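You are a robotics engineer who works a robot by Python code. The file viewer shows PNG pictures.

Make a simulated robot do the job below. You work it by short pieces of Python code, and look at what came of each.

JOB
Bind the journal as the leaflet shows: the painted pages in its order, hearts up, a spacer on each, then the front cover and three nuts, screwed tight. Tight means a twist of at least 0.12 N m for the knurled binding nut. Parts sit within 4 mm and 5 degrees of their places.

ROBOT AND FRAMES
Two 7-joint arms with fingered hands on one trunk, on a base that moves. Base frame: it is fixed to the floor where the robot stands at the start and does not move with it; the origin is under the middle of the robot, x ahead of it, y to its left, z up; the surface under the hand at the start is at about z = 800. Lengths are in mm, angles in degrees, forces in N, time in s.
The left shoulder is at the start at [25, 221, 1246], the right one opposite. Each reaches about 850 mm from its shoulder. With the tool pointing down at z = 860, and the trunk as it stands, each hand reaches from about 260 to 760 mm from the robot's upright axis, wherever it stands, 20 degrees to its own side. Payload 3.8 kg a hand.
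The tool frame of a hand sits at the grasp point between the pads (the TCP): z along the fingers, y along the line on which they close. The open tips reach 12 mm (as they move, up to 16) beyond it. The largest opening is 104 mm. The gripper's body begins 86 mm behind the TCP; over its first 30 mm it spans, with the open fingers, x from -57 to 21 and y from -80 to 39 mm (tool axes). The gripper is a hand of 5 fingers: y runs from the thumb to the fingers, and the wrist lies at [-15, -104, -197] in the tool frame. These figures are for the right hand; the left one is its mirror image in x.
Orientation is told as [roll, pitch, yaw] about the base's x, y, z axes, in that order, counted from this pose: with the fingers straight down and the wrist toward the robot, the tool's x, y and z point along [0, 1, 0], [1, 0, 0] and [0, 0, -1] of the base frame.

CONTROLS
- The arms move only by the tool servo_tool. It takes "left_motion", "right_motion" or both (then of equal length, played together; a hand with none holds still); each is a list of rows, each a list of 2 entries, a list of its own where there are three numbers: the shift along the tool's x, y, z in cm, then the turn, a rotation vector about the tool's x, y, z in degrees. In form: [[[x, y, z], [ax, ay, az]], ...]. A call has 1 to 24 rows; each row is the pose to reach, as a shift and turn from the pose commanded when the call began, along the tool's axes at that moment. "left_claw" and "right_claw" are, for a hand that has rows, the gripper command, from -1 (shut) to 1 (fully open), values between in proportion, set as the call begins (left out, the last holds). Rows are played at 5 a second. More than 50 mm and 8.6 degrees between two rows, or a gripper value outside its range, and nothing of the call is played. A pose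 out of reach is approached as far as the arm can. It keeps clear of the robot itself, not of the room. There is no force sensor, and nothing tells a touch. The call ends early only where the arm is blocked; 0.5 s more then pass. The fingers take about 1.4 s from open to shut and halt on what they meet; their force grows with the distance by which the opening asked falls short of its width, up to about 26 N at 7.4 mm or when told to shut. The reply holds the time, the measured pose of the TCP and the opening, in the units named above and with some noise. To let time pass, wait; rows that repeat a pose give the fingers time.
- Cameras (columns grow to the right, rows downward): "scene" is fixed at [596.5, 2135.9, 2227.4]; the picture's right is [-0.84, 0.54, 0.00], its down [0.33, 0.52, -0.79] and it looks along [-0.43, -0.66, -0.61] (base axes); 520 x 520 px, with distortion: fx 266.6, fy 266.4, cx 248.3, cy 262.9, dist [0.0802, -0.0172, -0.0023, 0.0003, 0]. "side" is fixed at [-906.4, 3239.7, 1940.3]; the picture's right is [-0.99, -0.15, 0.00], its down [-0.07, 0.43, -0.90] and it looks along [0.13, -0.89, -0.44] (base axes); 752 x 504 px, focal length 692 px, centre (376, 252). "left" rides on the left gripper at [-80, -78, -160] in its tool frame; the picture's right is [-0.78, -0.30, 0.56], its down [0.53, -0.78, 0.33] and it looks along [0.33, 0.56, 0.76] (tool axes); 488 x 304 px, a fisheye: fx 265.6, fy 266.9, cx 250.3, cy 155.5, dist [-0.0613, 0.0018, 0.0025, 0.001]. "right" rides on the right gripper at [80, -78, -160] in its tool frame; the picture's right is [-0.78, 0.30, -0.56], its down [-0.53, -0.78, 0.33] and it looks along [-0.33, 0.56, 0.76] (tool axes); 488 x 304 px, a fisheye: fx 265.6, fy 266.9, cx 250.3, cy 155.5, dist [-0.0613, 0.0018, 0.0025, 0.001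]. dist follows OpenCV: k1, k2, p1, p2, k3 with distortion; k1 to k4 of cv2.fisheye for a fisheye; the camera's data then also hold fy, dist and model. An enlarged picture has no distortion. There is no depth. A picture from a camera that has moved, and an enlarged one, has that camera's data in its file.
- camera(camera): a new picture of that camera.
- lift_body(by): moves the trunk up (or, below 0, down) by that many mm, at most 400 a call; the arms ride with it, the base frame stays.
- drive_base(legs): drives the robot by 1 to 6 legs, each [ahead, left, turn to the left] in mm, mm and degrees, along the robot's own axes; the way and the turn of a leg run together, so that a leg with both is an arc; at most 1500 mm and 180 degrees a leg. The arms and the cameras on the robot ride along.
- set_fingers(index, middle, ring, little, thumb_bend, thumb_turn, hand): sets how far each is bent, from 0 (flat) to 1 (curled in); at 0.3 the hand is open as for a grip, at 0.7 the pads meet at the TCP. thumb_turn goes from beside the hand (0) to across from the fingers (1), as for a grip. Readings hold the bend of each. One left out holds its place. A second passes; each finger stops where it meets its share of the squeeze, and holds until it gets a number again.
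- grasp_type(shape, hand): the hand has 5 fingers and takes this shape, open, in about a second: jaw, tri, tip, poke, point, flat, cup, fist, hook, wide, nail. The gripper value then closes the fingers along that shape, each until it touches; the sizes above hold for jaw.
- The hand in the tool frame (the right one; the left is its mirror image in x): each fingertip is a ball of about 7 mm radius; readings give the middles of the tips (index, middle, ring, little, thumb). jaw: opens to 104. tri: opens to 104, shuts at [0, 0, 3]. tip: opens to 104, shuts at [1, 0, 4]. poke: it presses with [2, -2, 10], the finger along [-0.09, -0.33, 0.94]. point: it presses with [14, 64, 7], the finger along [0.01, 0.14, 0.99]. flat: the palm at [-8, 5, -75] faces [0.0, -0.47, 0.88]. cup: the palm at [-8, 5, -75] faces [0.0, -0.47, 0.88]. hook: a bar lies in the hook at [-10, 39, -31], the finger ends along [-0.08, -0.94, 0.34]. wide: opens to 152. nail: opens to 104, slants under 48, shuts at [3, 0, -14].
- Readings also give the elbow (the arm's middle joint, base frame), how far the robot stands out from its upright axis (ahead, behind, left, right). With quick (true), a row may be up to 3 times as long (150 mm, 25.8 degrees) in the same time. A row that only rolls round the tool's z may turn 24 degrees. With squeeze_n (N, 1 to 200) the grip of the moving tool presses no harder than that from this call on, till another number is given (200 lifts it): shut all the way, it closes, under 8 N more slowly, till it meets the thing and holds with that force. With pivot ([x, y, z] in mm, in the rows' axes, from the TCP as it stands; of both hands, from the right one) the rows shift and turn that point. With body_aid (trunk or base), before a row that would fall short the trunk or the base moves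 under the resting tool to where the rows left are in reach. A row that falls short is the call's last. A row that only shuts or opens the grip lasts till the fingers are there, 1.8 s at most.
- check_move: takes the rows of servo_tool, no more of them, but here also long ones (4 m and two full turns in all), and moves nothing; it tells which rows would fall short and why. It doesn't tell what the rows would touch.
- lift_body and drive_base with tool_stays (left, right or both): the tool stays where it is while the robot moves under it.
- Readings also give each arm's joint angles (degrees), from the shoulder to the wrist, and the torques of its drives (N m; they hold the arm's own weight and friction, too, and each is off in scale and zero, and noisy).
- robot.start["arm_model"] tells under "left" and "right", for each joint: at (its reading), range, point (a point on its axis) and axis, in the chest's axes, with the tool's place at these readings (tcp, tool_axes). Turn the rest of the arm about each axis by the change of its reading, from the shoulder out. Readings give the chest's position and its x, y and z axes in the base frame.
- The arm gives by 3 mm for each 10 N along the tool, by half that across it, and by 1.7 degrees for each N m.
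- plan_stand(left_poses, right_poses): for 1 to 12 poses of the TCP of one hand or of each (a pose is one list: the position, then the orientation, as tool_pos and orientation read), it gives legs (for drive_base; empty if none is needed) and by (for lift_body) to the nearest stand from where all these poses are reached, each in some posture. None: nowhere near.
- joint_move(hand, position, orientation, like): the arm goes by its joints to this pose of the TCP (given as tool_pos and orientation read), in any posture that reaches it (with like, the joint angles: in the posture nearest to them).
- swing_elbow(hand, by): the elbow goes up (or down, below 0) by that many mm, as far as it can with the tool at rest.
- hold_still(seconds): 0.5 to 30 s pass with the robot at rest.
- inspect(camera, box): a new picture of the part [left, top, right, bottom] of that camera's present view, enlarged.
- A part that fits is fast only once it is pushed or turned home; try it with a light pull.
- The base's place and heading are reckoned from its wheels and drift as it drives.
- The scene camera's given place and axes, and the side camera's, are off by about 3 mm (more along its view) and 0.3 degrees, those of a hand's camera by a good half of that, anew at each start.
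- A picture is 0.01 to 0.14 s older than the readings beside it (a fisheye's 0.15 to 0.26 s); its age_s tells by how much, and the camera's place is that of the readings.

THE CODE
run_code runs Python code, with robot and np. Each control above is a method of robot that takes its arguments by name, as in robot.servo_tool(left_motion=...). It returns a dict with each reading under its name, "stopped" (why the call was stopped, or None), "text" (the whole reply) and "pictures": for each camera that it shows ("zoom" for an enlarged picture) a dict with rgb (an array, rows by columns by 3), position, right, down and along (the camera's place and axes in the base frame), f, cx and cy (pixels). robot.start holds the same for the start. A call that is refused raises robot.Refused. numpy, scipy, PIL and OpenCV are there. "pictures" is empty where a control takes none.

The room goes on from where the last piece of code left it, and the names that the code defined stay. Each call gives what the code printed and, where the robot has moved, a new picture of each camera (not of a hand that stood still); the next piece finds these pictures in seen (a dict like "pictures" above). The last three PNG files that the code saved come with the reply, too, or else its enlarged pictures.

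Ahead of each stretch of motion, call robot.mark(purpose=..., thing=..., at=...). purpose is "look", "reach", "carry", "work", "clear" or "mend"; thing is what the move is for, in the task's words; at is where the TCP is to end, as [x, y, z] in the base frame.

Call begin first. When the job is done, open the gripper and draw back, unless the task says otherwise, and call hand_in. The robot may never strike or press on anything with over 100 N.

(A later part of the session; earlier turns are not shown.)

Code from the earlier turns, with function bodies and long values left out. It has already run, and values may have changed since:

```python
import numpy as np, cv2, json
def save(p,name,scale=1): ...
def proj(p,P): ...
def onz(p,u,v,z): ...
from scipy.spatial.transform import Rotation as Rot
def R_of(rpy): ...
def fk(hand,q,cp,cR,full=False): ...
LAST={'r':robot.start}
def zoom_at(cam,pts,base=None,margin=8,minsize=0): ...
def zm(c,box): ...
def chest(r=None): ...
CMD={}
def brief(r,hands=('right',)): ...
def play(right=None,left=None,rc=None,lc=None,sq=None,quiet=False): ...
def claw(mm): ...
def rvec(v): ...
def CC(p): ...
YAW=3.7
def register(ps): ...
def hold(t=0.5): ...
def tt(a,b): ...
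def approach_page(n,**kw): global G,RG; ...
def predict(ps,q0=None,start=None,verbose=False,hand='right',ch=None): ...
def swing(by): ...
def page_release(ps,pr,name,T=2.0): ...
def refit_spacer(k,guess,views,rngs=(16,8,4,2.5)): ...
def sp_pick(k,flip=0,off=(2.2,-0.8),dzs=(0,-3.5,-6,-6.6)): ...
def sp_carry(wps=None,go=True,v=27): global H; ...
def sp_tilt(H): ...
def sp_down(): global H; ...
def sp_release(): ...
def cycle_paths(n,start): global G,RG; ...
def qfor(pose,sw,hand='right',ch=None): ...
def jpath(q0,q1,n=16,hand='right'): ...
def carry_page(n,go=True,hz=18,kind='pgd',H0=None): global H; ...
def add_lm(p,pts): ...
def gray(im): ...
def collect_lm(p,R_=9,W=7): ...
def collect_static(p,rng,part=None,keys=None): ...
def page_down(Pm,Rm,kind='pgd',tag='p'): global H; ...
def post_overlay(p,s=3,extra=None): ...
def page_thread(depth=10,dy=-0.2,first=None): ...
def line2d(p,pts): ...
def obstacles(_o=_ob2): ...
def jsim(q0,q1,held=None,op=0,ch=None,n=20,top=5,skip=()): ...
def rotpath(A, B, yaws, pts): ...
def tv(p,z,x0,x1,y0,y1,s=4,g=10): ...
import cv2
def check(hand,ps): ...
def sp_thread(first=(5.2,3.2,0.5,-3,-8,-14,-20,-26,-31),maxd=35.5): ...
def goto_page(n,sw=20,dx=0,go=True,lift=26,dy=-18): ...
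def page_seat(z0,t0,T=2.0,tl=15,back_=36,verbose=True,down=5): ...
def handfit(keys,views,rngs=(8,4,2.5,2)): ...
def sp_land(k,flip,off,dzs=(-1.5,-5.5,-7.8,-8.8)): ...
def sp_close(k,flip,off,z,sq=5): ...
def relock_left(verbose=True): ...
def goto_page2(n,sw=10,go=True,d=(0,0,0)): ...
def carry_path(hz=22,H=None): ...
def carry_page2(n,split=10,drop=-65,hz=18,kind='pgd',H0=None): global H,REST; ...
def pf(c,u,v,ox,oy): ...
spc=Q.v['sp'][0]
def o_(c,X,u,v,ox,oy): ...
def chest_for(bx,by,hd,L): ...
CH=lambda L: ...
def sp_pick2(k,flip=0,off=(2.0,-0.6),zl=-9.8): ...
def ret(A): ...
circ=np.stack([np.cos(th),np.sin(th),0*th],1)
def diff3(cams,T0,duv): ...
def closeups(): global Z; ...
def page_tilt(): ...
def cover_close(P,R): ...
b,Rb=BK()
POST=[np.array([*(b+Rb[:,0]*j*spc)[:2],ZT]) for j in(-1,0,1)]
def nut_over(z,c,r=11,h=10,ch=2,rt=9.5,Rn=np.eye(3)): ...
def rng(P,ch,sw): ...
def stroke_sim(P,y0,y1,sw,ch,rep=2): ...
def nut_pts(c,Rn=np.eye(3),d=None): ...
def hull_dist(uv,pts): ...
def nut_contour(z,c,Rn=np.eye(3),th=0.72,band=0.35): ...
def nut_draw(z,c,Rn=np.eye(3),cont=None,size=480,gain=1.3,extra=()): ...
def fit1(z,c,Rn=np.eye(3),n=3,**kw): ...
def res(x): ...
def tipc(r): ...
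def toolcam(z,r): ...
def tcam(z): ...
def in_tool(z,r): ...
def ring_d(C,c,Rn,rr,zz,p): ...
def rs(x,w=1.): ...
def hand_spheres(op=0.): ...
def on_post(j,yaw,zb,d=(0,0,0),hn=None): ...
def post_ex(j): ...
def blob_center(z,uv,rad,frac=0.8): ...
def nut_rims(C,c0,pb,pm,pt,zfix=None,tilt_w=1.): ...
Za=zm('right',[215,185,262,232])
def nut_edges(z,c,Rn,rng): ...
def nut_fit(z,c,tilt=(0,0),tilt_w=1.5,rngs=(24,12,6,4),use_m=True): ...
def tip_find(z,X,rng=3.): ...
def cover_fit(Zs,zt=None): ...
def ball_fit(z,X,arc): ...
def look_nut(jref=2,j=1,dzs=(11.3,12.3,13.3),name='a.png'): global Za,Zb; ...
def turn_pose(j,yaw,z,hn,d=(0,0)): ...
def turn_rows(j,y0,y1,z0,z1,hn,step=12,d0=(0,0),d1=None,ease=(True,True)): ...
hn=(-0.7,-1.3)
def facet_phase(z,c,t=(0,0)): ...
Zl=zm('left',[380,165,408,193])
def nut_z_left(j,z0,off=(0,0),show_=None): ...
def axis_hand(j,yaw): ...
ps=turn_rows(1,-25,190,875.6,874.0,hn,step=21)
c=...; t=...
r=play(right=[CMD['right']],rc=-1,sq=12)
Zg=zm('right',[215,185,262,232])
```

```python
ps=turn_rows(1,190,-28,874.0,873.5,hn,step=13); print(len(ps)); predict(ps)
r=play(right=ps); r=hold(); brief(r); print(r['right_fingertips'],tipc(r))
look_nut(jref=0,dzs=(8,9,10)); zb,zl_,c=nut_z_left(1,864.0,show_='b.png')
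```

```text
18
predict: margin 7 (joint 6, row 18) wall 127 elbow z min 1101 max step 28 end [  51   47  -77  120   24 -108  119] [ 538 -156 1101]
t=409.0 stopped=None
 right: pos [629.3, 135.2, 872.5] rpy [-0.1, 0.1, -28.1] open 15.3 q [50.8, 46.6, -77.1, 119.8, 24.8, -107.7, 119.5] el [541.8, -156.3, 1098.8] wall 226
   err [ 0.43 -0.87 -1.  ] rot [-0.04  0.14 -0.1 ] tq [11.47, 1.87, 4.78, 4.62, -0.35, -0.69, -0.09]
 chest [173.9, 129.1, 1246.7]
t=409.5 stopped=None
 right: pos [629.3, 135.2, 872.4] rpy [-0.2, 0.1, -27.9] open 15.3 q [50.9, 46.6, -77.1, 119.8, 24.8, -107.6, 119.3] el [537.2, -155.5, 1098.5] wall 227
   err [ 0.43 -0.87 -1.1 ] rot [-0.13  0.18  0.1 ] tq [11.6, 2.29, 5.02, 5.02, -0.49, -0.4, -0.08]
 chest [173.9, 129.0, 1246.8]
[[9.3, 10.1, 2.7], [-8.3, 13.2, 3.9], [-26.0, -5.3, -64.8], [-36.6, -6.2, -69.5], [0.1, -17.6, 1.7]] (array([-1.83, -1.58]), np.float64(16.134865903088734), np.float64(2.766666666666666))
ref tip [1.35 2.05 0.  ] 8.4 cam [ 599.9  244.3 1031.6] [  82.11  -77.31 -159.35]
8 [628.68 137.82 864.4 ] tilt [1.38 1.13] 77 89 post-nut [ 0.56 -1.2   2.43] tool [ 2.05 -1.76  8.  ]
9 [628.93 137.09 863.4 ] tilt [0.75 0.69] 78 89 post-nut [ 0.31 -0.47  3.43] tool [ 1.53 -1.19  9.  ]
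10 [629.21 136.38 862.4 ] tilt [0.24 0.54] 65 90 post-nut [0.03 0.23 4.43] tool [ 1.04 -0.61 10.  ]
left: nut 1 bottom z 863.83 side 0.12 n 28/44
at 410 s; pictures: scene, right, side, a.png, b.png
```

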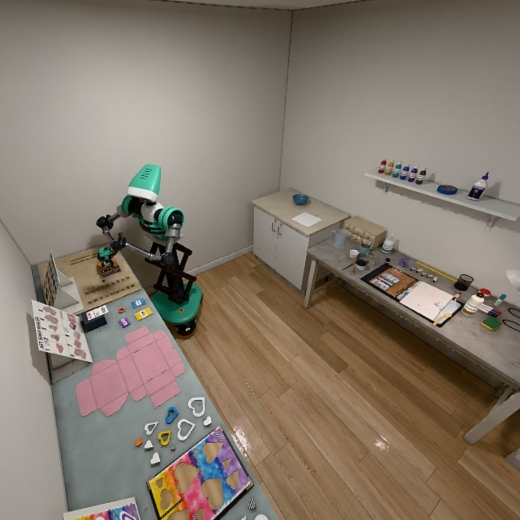

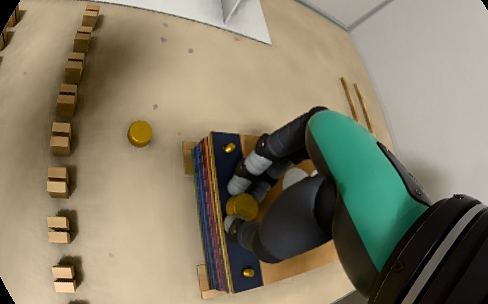

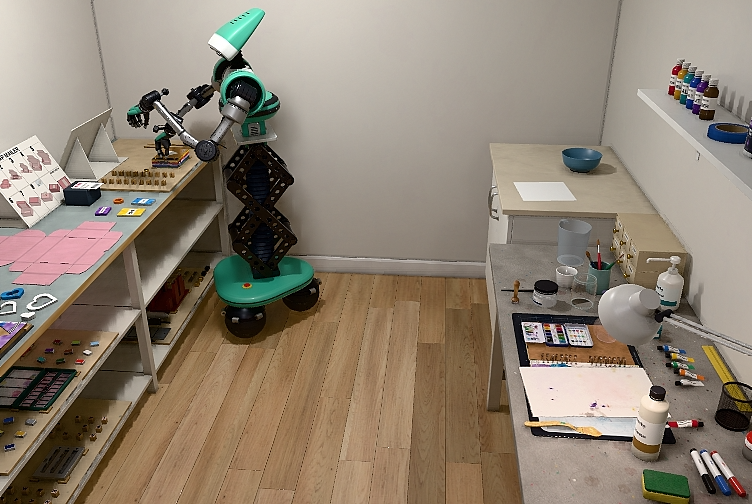

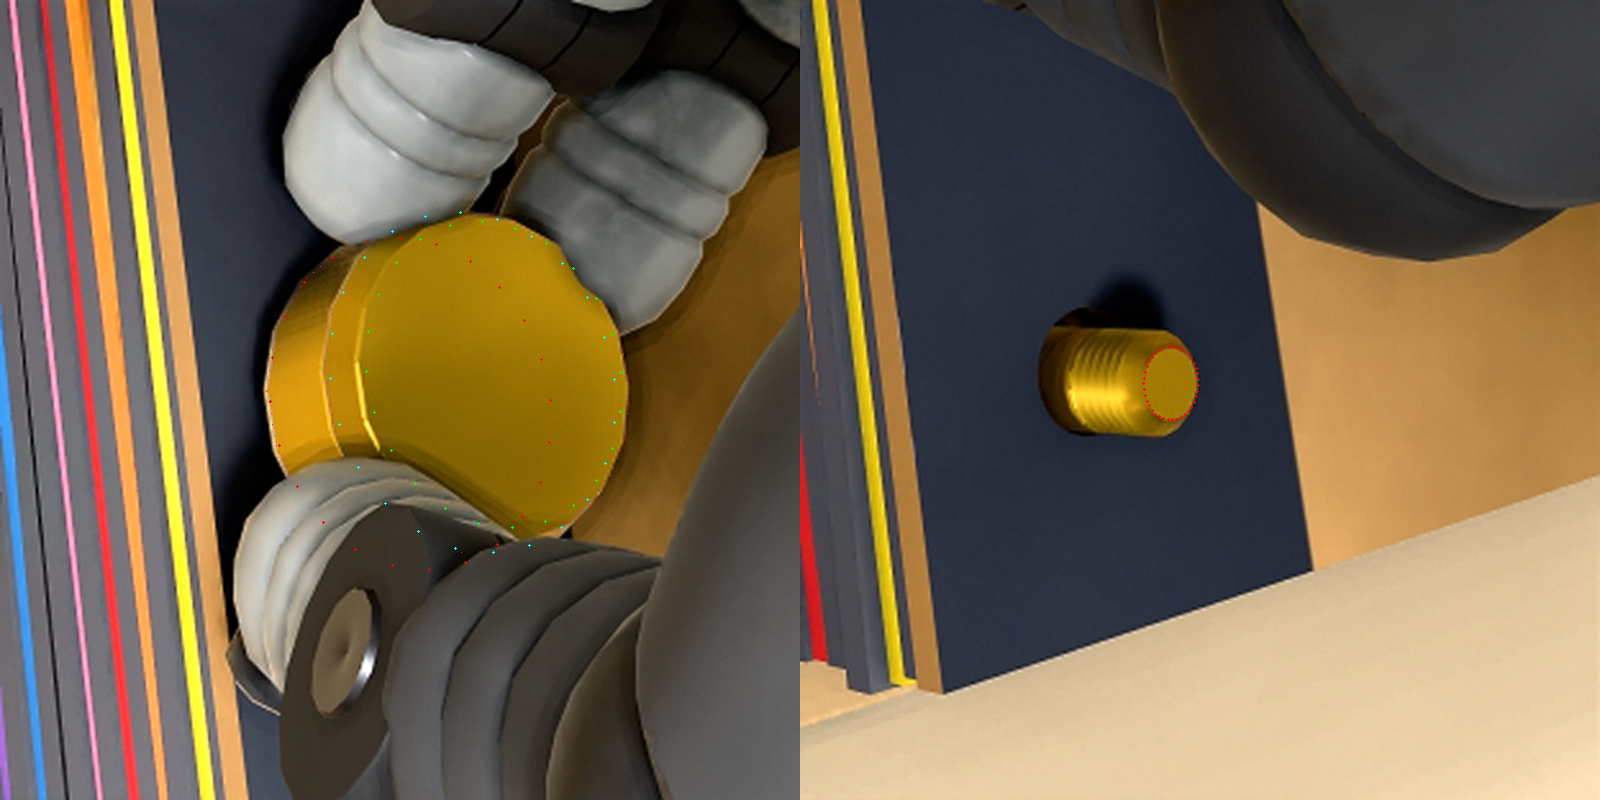

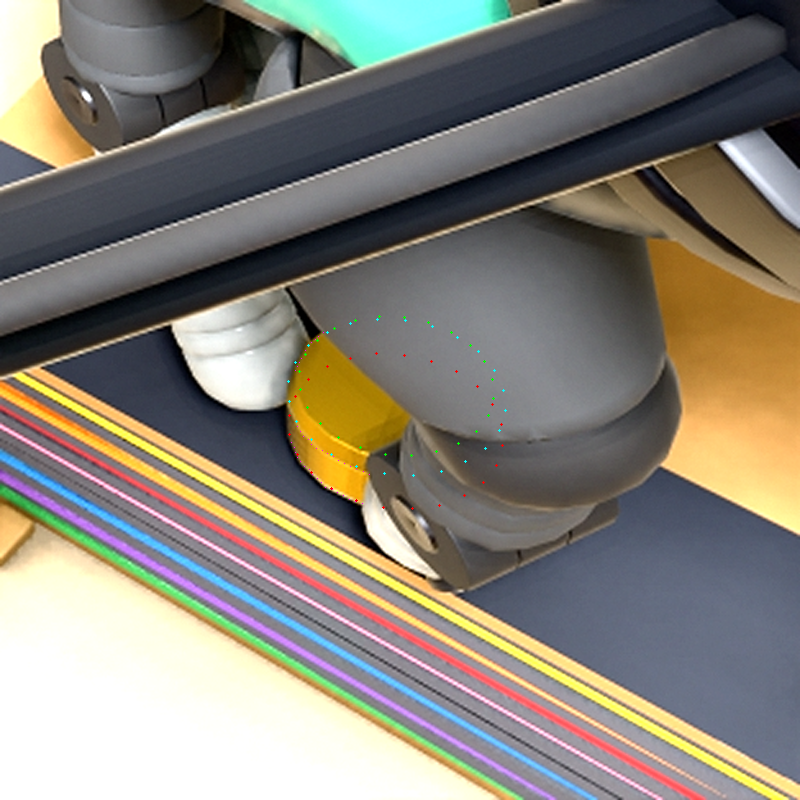

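```python
LOGN=[]
def nut_check(j,z0,name=None):
    """nut height from the left camera, facet phase from the right one"""
    zb,zl_,c=nut_z_left(j,z0); r=LAST['r']; Pm=np.array(r['right_tool_pos']); Rm=R_of(r['right_orientation'])
    Za=zm('right',[215,182,268,235]); register([Za]); best=None
    for dz in(-1,0,1,2):
        o=nut_fit(Za,[*(Pm+Rm@[0,-1,0])[:2],zb+dz])
        if best is None or o[3]>best[3]: best=o
    c2,t,E,n=best; ph=facet_phase(Za,c2,t); print('  right: nut',c2,'tool',Rm.T@(c2-Pm),'tilt',t,n,len(E),'phase',[float(x) for x in ph])
    if name: save(np.hstack([nut_draw(Za,c2,rvec([*t,0]),size=700),nut_draw(zl_,c,size=700,gain=1.5)]),name,1)
    LOGN.append((j,zb,ph[0])); return zb
def opn(mm=31):
    r=play(right=[CMD['right']],rc=claw(mm),quiet=True); return r
def rewind(j,y1,z,step=21):
    y0=YAW[0]; r=play(right=turn_rows(j,y0,y1,CMD['right'][0][2],z,hn,step=step),quiet=True); YAW[0]=y1; return r
def stroke(j,y1,z,sq=12,step=14,grip=True):
    if grip:
        r=play(right=[CMD['right']],rc=-1,sq=sq,quiet=True); c,R_,zz=tipc(r); print('grip',c,round(R_,1),round(zz,1),'err',r['right_tool_pos']-CMD['right'][0],'tq7',r['right_joint torques'][6])
        assert 14.5<R_<19
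    r=play(right=turn_rows(j,YAW[0],y1,CMD['right'][0][2],z,hn,step=step),quiet=True); YAW[0]=y1; c,R_,zz=tipc(r)
    e=Rot.from_matrix(R_of(r['right_orientation'])@CMD['right'][1].T).as_rotvec(degrees=True)
    print('end ',c,round(R_,1),round(zz,1),'err',r['right_tool_pos']-CMD['right'][0],'rot',e,'tq',r['right_joint torques'],'q',np.round(r['right_joint angles']),'t',r['time']); return r
YAW=[-28]
r=opn(); zb=nut_check(1,863.8)
for i in range(2):
    rewind(1,195,874.2); stroke(1,-30,873.8); opn(); zb=nut_check(1,zb-.6,'a.png')
pl=robot.camera(camera='left')['pictures']['left']
for j in(0,2):
    z=zoom_at('left',POST[j][None],pl,10); register([z]); T_,sc=tip_find(z,POST[j]); print(j,T_-POST[j],sc)
```

```text
left: nut 1 bottom z 863.97 side 0.39 n 32/57
  right: nut [628.71 137.59 863.97] tool [ 2.01 -1.35  8.83] tilt [1.2  0.93] 106 126 phase [19.0, 0.75, 1.09]
grip [-0.41 -2.62] 16.5 3.5 err [-0.37  0.15  0.6 ] tq7 -0.07
end  [-2.7  -2.78] 15.6 3.5 err [-0.67 -0.22 -0.2 ] rot [ 0.17 -0.1  -0.2 ] tq [10.89, 0.87, 4.27, 4.45, 0.04, -0.2, -0.08] q [  56.   47.  -82.  119.   28. -108.  124.] t 419.9
left: nut 1 bottom z 863.14 side 0.26 n 31/52
  right: nut [628.11 137.02 865.14] tool [-0.2  -0.92  8.76] tilt [0.92 0.43] 99 128 phase [17.5, 0.82, 1.19]
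grip [-0.5  -1.25] 16.1 3.5 err [0.13 1.55 0.2 ] tq7 -0.03
end  [-0.51 -1.48] 15.5 3.9 err [-0.67  0.28  1.6 ] rot [ 0.71 -0.18  0.2 ] tq [11.05, 1.19, 4.98, 3.3, -0.52, -0.06, 0.08] q [  59.   47.  -86.  120.   30. -106.  126.] t 430.0
left: nut 1 bottom z 861.53 side 0.66 n 36/60
  right: nut [626.73 137.5  863.53] tool [-0.59 -3.18  8.68] tilt [0.85 0.34] 94 121 phase [7.0, 0.81, 1.19]
0 [0.25 0.3  0.  ] 7.456366
2 [-3.   0.5  0. ] 1.6454121
at 431 s; pictures: scene, right, side, a.png
```

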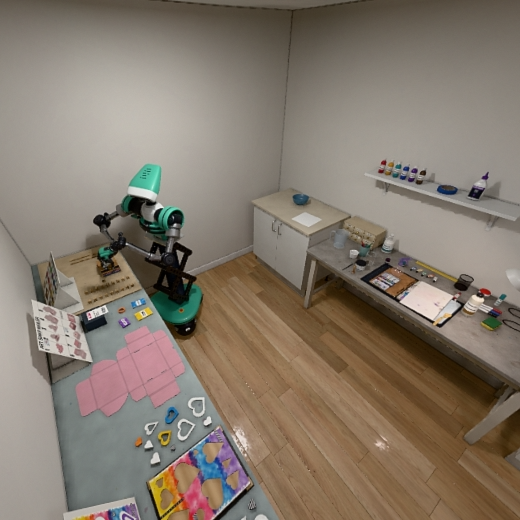

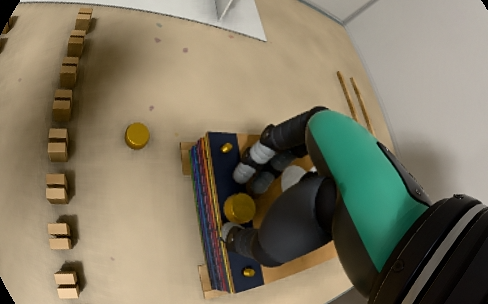

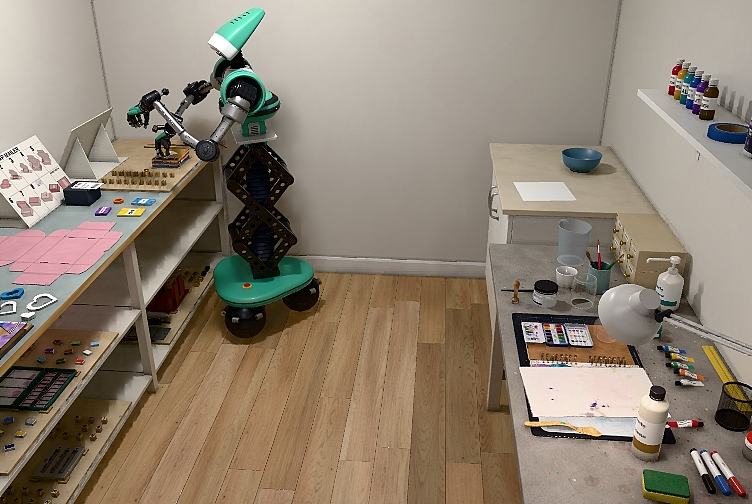

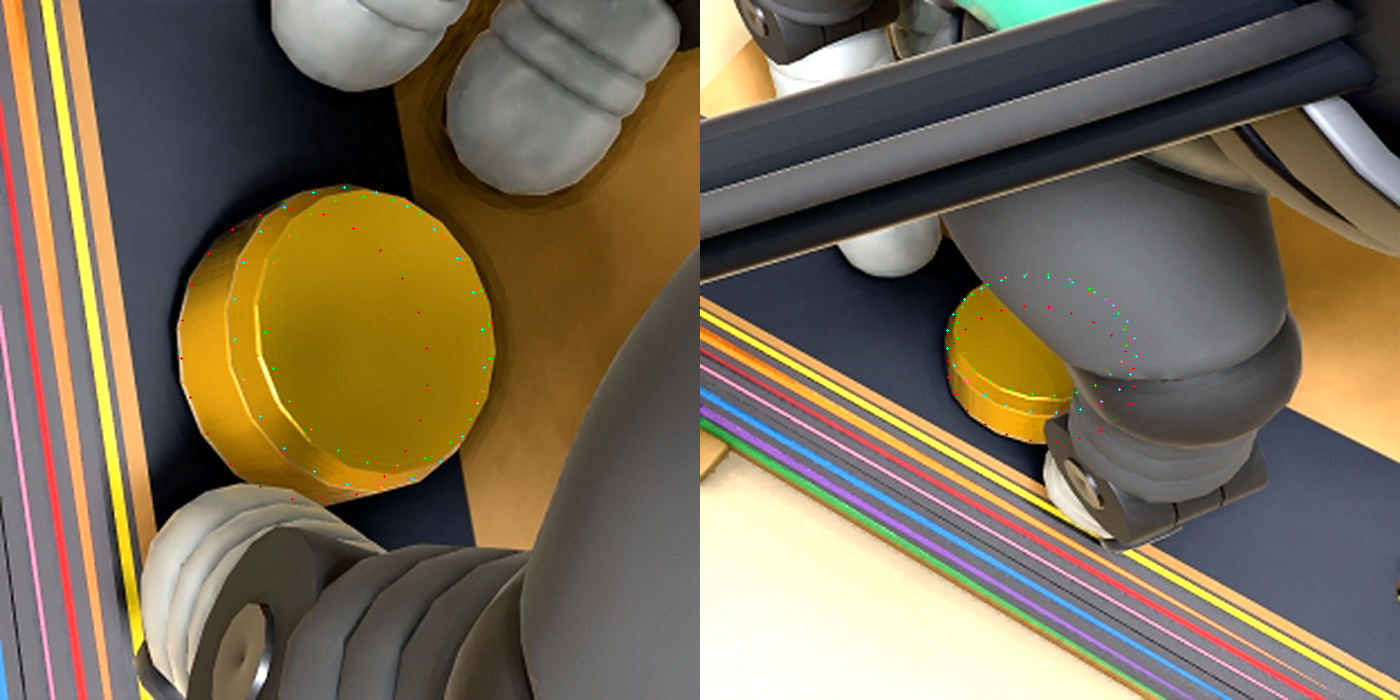

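```python
r=LAST['r']; q=np.array(r['right_joint angles']); P_,R_,pts_,ax_=fk('right',q,*chest(),True)
print('axis7 in tool',R_.T@ax_[6],'point',R_.T@(pts_[6]-P_),'moment arm per N at the nut (mm)',R_.T@np.cross(ax_[6],P_+R_@[0,-1,4]-pts_[6]))
look_nut(jref=0,dzs=(8,9,10,11))
z=zm('left',[345,150,440,245]); register([z]); im=z['rgb'].copy(); C=CC(z)
for u,v in np.asarray(proj(C,np.vstack([POST[j]+2*circ[::3] for j in range(3)]))): cv2.circle(im,(int(u),int(v)),0,(0,255,0),-1)
save(im,'b.png',1.6)
```

```text
axis7 in tool [-0.   0.6  0.8] point [ -14.97  -71.35 -153.4 ] moment arm per N at the nut (mm) [38.55 11.96 -9.01]
ref tip [-1.05  1.7   0.  ] 8.5 cam [ 600.9  243.5 1033.6] [  78.72  -79.   -160.99]
8 [626.58 137.98 864.2 ] tilt [1.32 0.52] 94 122 post-nut [ 0.26 -1.71  2.63] tool [-0.25 -3.54  8.01]
9 [626.81 137.29 863.2 ] tilt [0.82 0.4 ] 96 120 post-nut [ 0.04 -1.03  3.63] tool [-0.74 -3.01  9.01]
10 [627.05 136.6  862.2 ] tilt [0.2 0.2] 80 122 post-nut [-0.21 -0.34  4.63] tool [-1.21 -2.45 10.01]
11 [627.35 135.92 861.2 ] tilt [-0.24 -0.13] 71 121 post-nut [-0.5   0.34  5.63] tool [-1.66 -1.85 11.  ]
at 431 s; pictures: a.png, b.png
```

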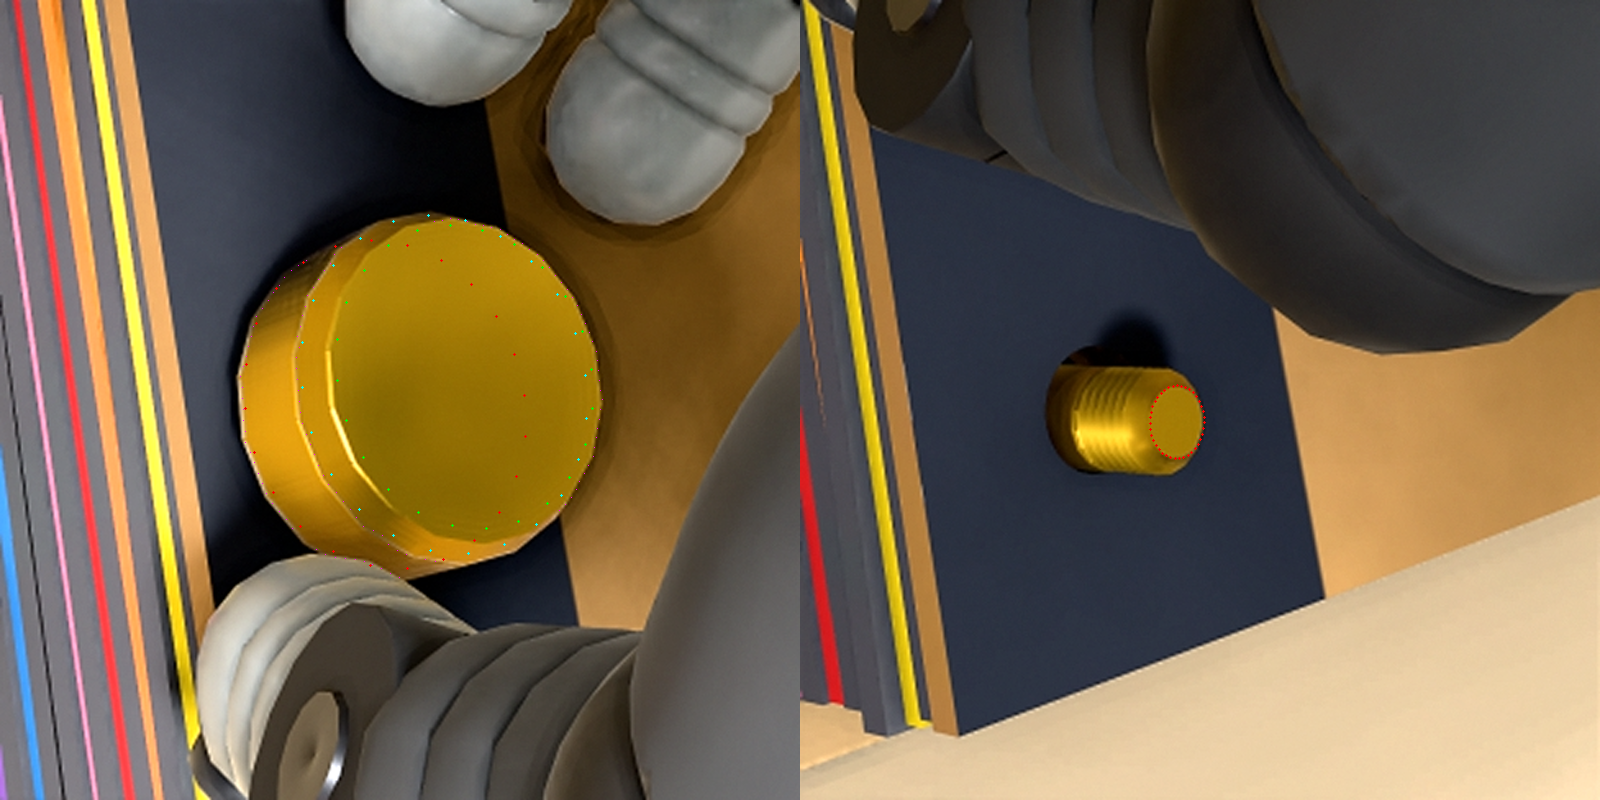

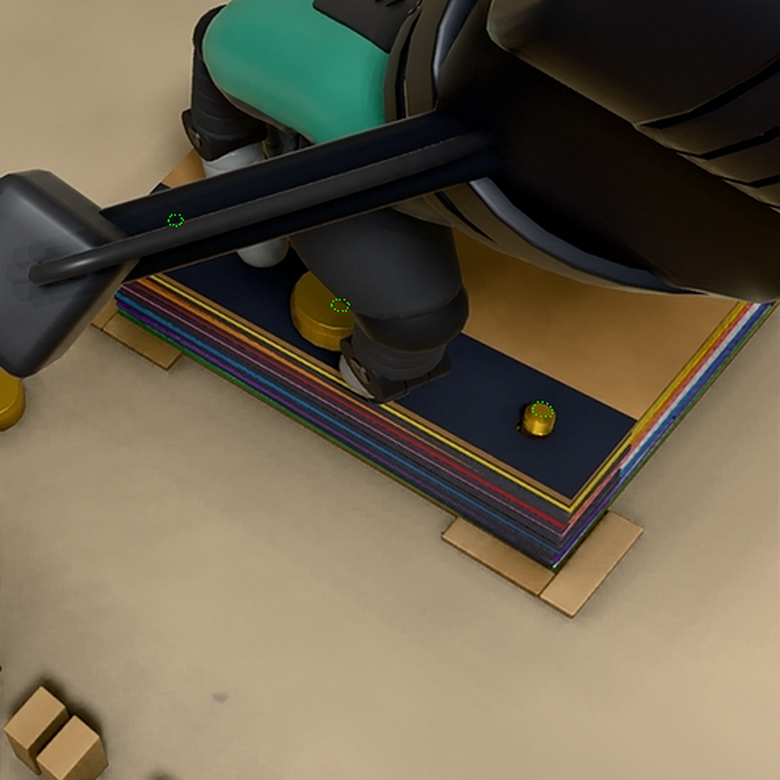

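```python
def phase_now(zb,name=None,j=1,jref=None):
    r=LAST['r']; Pm=np.array(r['right_tool_pos']); Rm=R_of(r['right_orientation'])
    Za=zm('right',[215,182,268,235]); register([Za]); best=None
    for dz in(0,1,2,3):
        o=nut_fit(Za,[*(Pm+Rm@[0,-1,0])[:2],zb+dz])
        if best is None or o[3]>best[3]: best=o
    c2,t,E,n=best; ph=facet_phase(Za,c2,t); s=''
    if jref is not None:
        base=robot.camera(camera='right')['pictures']['right']; Zb=zoom_at('right',POST[jref][None],base,15); Zb['sid']=Za['sid']
        Tf,sc=tip_find(Zb,POST[jref]); Tm=Tf+Rb[:,0]*spc*(j-jref); d=c2-CC(Za)['position']; d/=-d[2]; e=Tm[:2]-c2[:2]; k=e@d[:2]/(d[:2]@d[:2]); s=f'bottom z {c2[2]-k:.2f} side {np.linalg.norm(e-k*d[:2]):.2f} sc {sc:.0f}'
    print('  right: tool',Rm.T@(c2-Pm),'tilt',t,n,len(E),'phase',[float(x) for x in ph],s)
    im=nut_draw(Za,c2,rvec([*t,0]),size=700); C=CC(Za)
    for a in np.radians(ph[0]+22.5*np.arange(16)):
        u,v=np.asarray(proj(C,c2+rvec([*t,0])@[10.8*np.cos(a),10.8*np.sin(a),10]))[0]*700/488; cv2.circle(im,(int(u),int(v)),3,(255,0,255),-1)
    if name: save(im,name,1)
    return ph[0],im
p0,im0=phase_now(861.5,jref=0)
rewind(1,195,874.3); stroke(1,195-78.75,874.0,sq=17); hold(); brief(LAST['r'])
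p1,im1=phase_now(861.5,jref=0); save(np.hstack([im0,im1]),'a.png',1)
```

```text
right: tool [-0.1  -3.71  7.71] tilt [1.47 0.68] 95 122 phase [6.5, 0.84, 1.24] bottom z 861.54 side 0.12 sc 9
grip [-0.76 -1.11] 15.7 4.1 err [ 0.73  0.65 -1.2 ] tq7 -0.12
end  [-2.23 -1.41] 15.5 3.9 err [0.87 0.43 0.1 ] rot [0.05 0.13 0.05] tq [10.51, 1.86, 5.37, 2.13, 0.38, 0.37, -0.13] q [  78.   65. -101.  104.  114.  -48.  -69.] t 437.8
t=438.3 stopped=None
 right: pos [625.8, 136.9, 874.3] rpy [0.0, -0.2, 116.2] open 12.1 q [77.8, 64.7, -100.5, 104.0, 114.3, -48.3, -69.0] el [544.9, -216.9, 1201.8] wall 165
   err [1.37 0.53 0.3 ] rot [ 0.18  0.09 -0.05] tq [11.01, 1.92, 5.43, 2.98, 0.7, -0.12, -0.06]
 chest [173.0, 128.7, 1245.9]
  right: tool [ 1.54 -0.41 12.8 ] tilt [-0.32  0.2 ] 66 77 phase [18.5, 0.64, 1.21] bottom z 861.04 side 0.17 sc 17
at 438 s; pictures: scene, right, side, a.png
```

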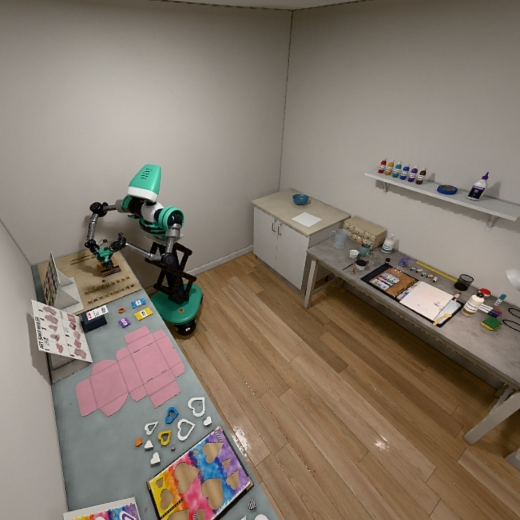

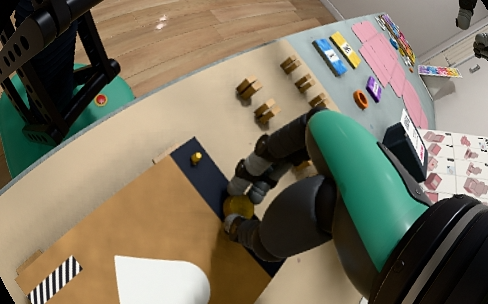

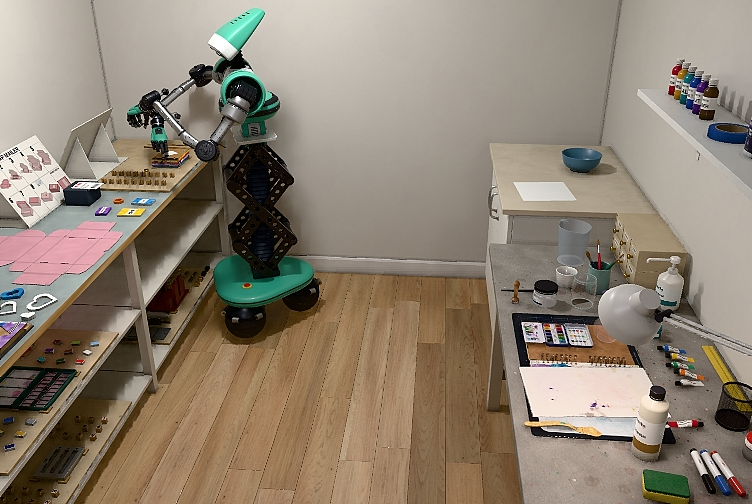

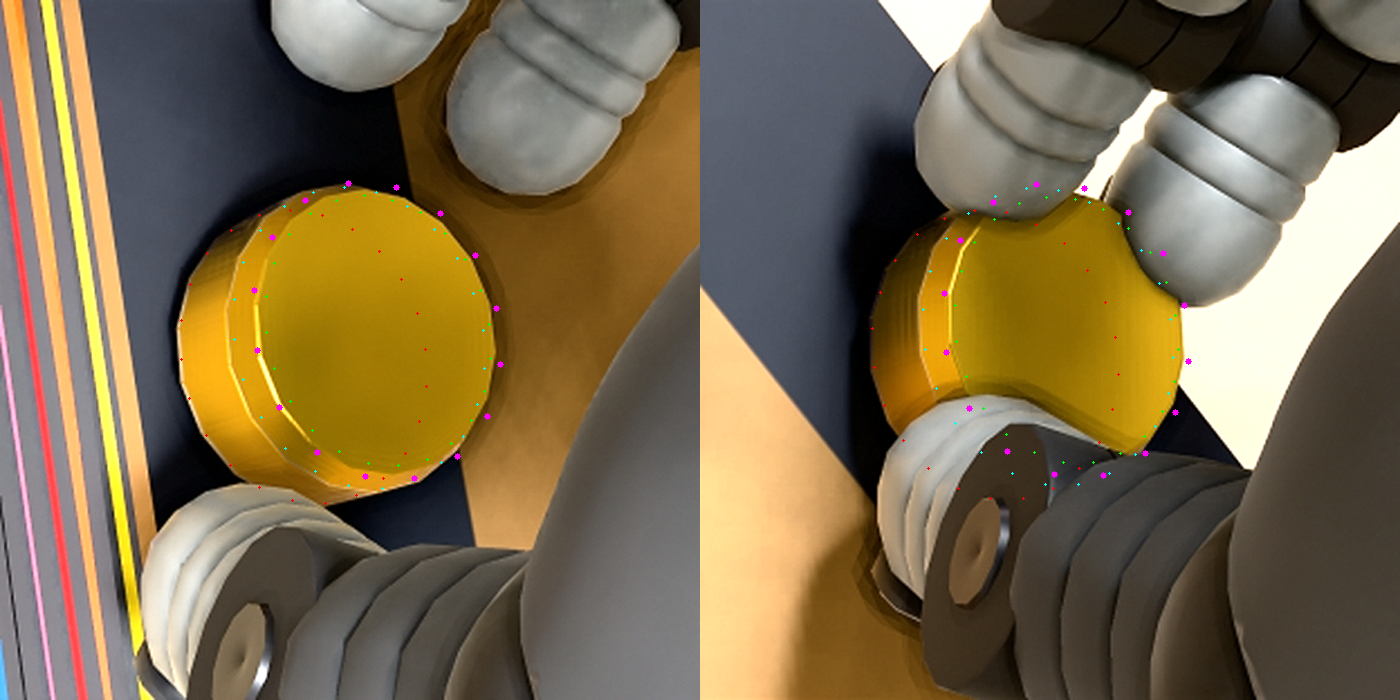

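```python
stroke(1,-30,873.0,sq=17,grip=False,step=12); 
r=opn(); print(r['right_joint torques'],r['right_tool_pos']-CMD['right'][0])
p2,im2=phase_now(860.8,jref=0); zb,zl_,c=nut_z_left(1,861.0); save(np.hstack([im2,nut_draw(zl_,c,size=700,gain=1.5)]),'a.png',1)
```

```text
end  [-2.41 -1.04] 15.2 4.0 err [1.33 0.58 0.6 ] rot [ 0.2  -0.46  0.  ] tq [10.71, 0.83, 3.59, 2.8, -0.35, -0.1, 0.01] q [  63.   47.  -90.  120.   32. -105.  128.] t 441.6
[11.83, 1.03, 5.1, 4.06, -0.51, -0.54, -0.07] [0.53 1.88 0.3 ]
  right: tool [-0.46 -0.18 10.5 ] tilt [1.06 0.55] 97 125 phase [7.0, 0.84, 1.21] bottom z 860.77 side 0.04 sc 8
left: nut 1 bottom z 861.09 side 0.85 n 32/56
at 443 s; pictures: scene, right, side, a.png
```

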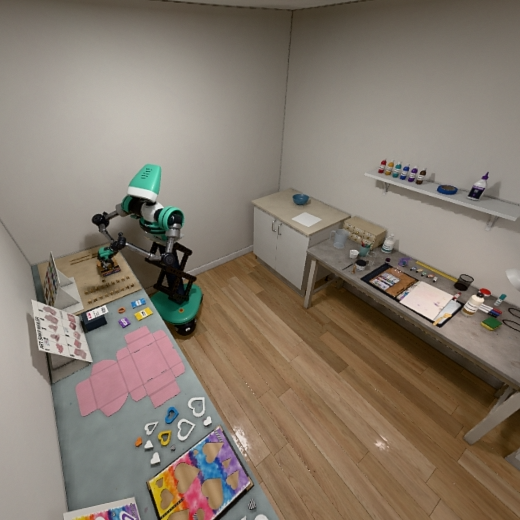

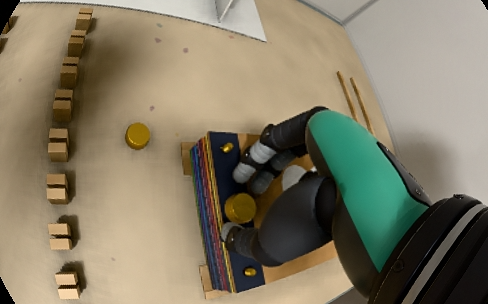

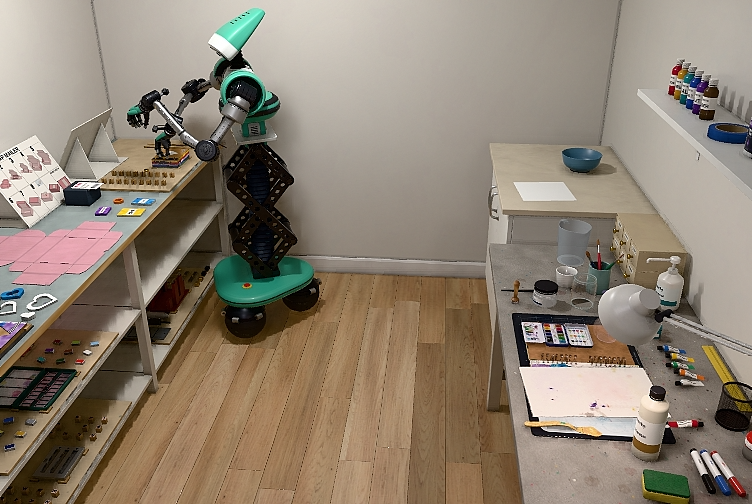

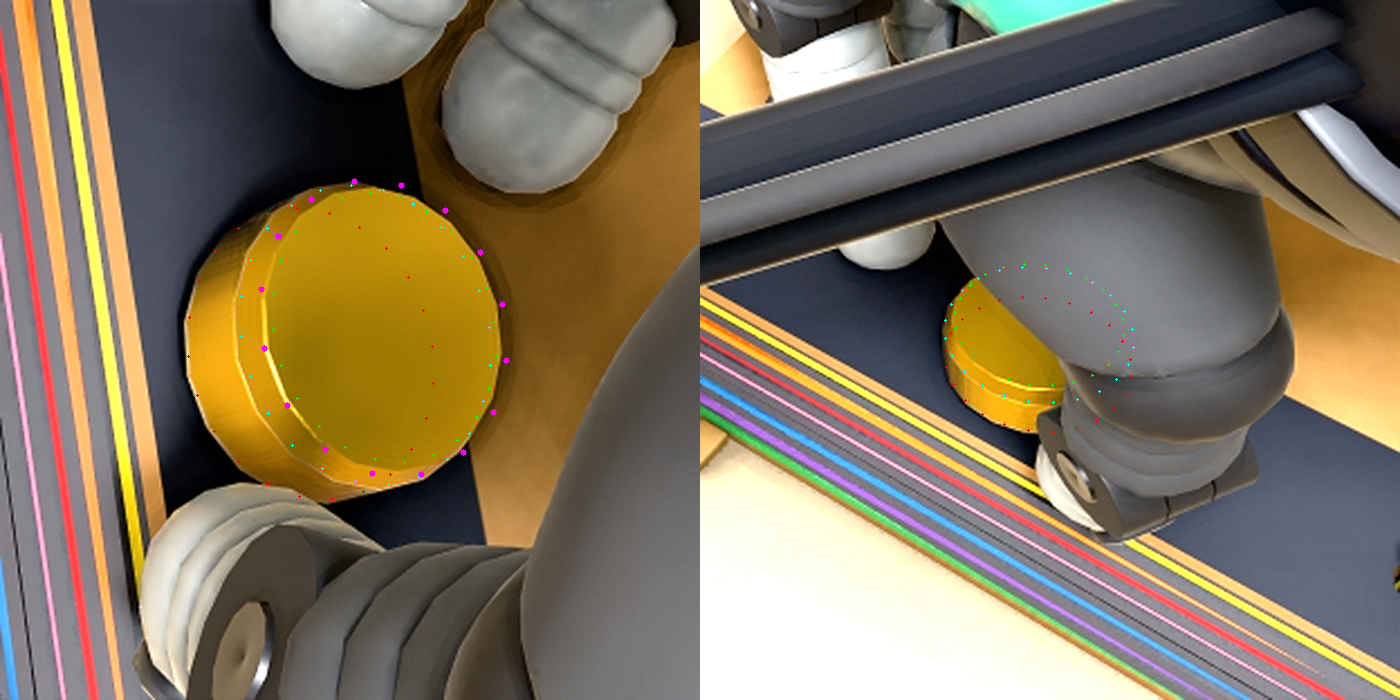

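```python
def dphase(a,b): return (a-b+11.25)%22.5-11.25
rewind(1,195,873.6); stroke(1,195-78.75,873.2,sq=17); hold()
p3,im3=phase_now(860.5,jref=0); print('change',dphase(p3,p2)); ims=[im3]
if abs(dphase(p3,p2))>3:
    stroke(1,195-157.5,873.0,grip=False,step=12); hold(); p4,im4=phase_now(860.3,jref=0); print('change',dphase(p4,p3)); ims.append(im4)
save(np.hstack(ims),'a.png',1)
```

```text
grip [-1.72 -1.7 ] 16.3 3.6 err [-0.07 -0.85  0.2 ] tq7 -0.06
end  [-1.54 -2.09] 15.2 3.7 err [0.77 1.13 0.4 ] rot [0.   0.   0.05] tq [11.69, 1.39, 5.51, 2.22, 0.49, 0.52, -0.07] q [  81.   64. -104.  104.  116.  -47.  -70.] t 449.6
  right: tool [ 1.03 -2.16 11.1 ] tilt [-0.71 -0.02] 65 79 phase [2.0, 0.53, 1.18] bottom z 860.53 side 0.27 sc 17
change -5.0
end  [-1.19 -1.77] 15.1 4.1 err [0.6  0.05 0.4 ] rot [ 0.64 -0.01 -0.1 ] tq [8.34, 1.03, 4.49, 4.26, -0.16, 0.37, 0.02] q [  73.   70. -103.  129.   26.  -51.   71.] t 452.1
  right: tool [ 1.16 -0.21 11.11] tilt [ 0.36 -0.88] 58 76 phase [8.0, 0.87, 1.25] bottom z 861.52 side 1.03 sc 6
change 6.0
at 453 s; pictures: scene, right, side, a.png
```

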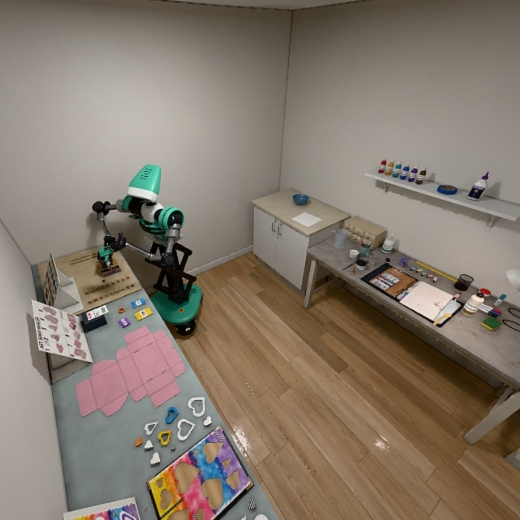

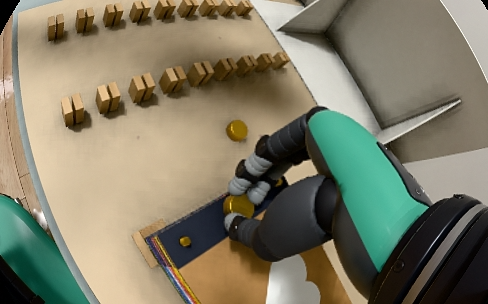

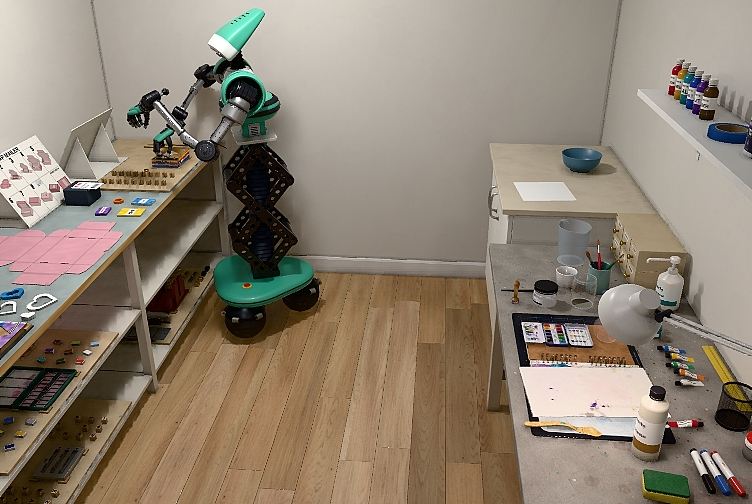

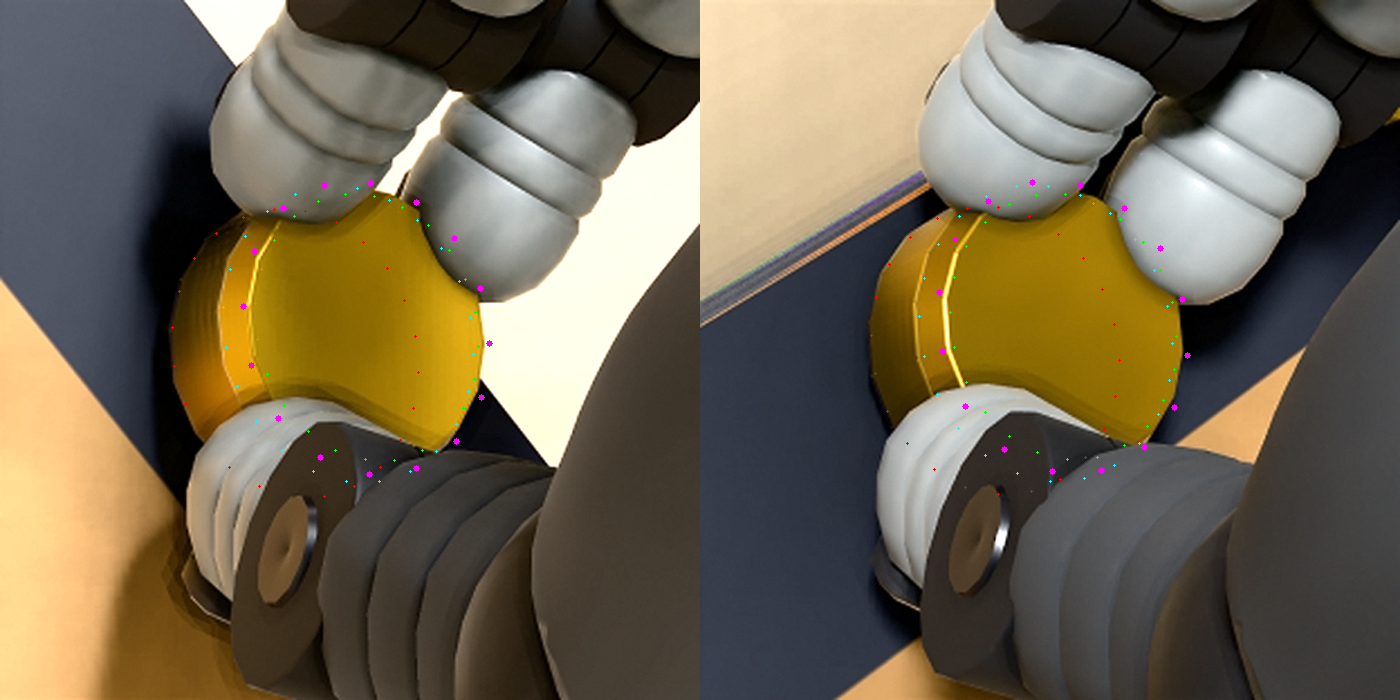

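```python
stroke(1,-18.75,872.9,grip=False,step=12); r=opn(); print(r['right_joint torques'],r['right_tool_pos']-CMD['right'][0])
p5,im5=phase_now(860.0,jref=0); print('change',dphase(p5,p4)); zb,zl_,c=nut_z_left(1,860.5); save(np.hstack([im5,nut_draw(zl_,c,size=700,gain=1.5)]),'a.png',1)
pl=robot.camera(camera='left')['pictures']['left']; z=zoom_at('left',POST[0][None],pl,10); register([z]); print(tip_find(z,POST[0])[0]-POST[0])
```

```text
end  [-1.91 -2.09] 15.1 3.7 err [0.67 0.3  0.8 ] rot [ 0.38 -0.44 -0.05] tq [10.4, 0.68, 4.85, 3.11, -0.38, -0.13, -0.03] q [ 67.  51. -95. 123.  30. -98. 121.] t 454.1
[11.56, 1.09, 4.82, 3.95, -0.54, -0.46, -0.08] [0.67 1.7  0.1 ]
  right: tool [-1.   -2.95  9.99] tilt [ 0.56 -0.15] 90 122 phase [0.0, 0.99, 1.23] bottom z 860.43 side 0.21 sc 9
change -8.0
left: nut 1 bottom z 861.39 side 1.99 n 11/48
[0.4  0.35 0.  ]
at 456 s; pictures: scene, right, side, a.png
```

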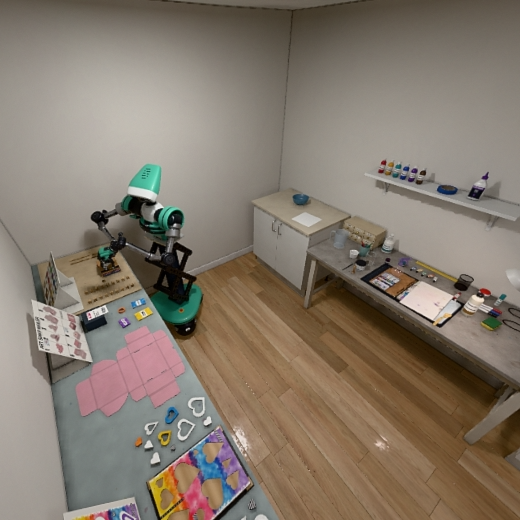

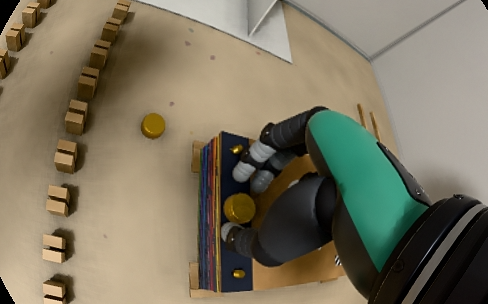

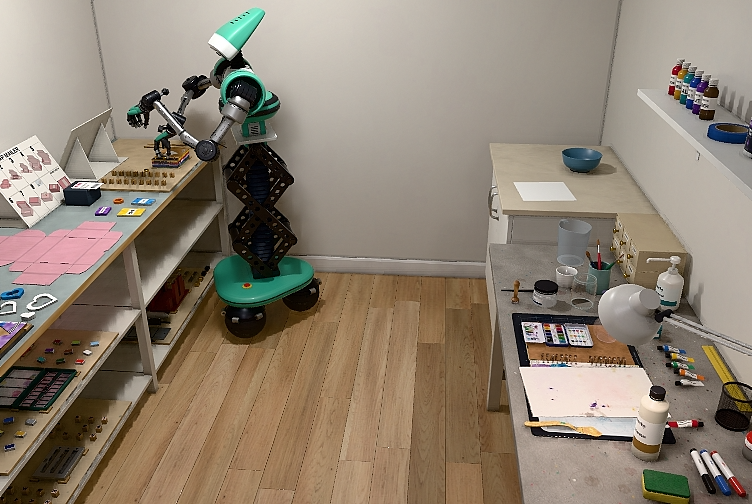

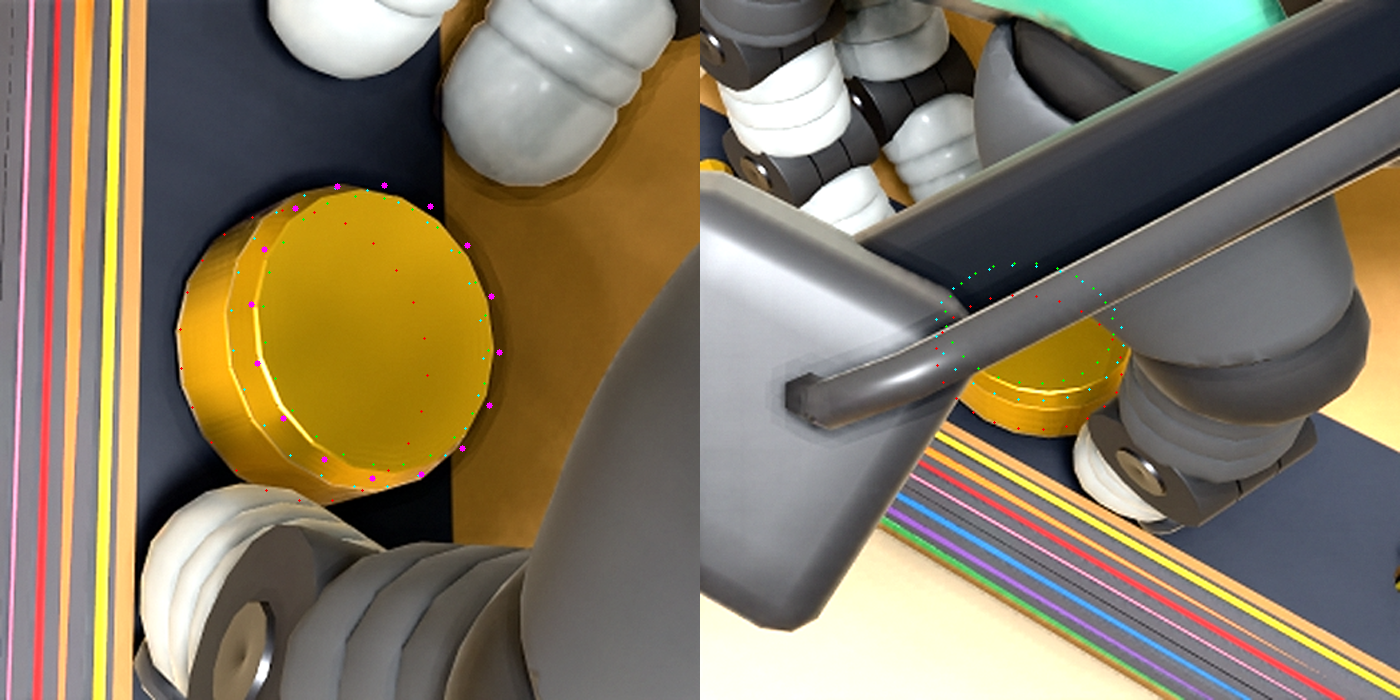

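```python
pl=robot.camera(camera='left')['pictures']['left']; pr_=robot.camera(camera='right')['pictures']['right']
Cn=np.array([*(b+Rb@[-64.7,12.9,0])[:2],861.]); Xs=np.array([POST[0],Cn])
zl=zoom_at('left',Xs,pl,6); zr=zoom_at('right',Xs,pr_,7); register([zl]); register([zr])
out=[]
for z in (zl,zr):
    T_,sc=tip_find(z,POST[0]); C=CC(z); k=800/z['rgb'].shape[0]
    print(T_-POST[0],sc,'tip px',np.asarray(proj(C,T_))[0]*k,'corner px',np.asarray(proj(C,Cn+T_-POST[0]))[0]*k)
    out.append(nut_draw(z,[0,0,0],size=800,gain=1.6,extra=[(T_+2*circ[::2],(255,0,0)),((Cn+T_-POST[0])[None],(0,255,0))]))
save(np.hstack(out),'a.png',1)
```

```text
[0.4  0.35 0.  ] 7.0267663 tip px [353.86 310.47] corner px [432.87 503.7 ]
[-1.1   1.85  0.  ] 8.369241 tip px [504.54 270.15] corner px [259.47 570.92]
at 456 s; pictures: a.png
```

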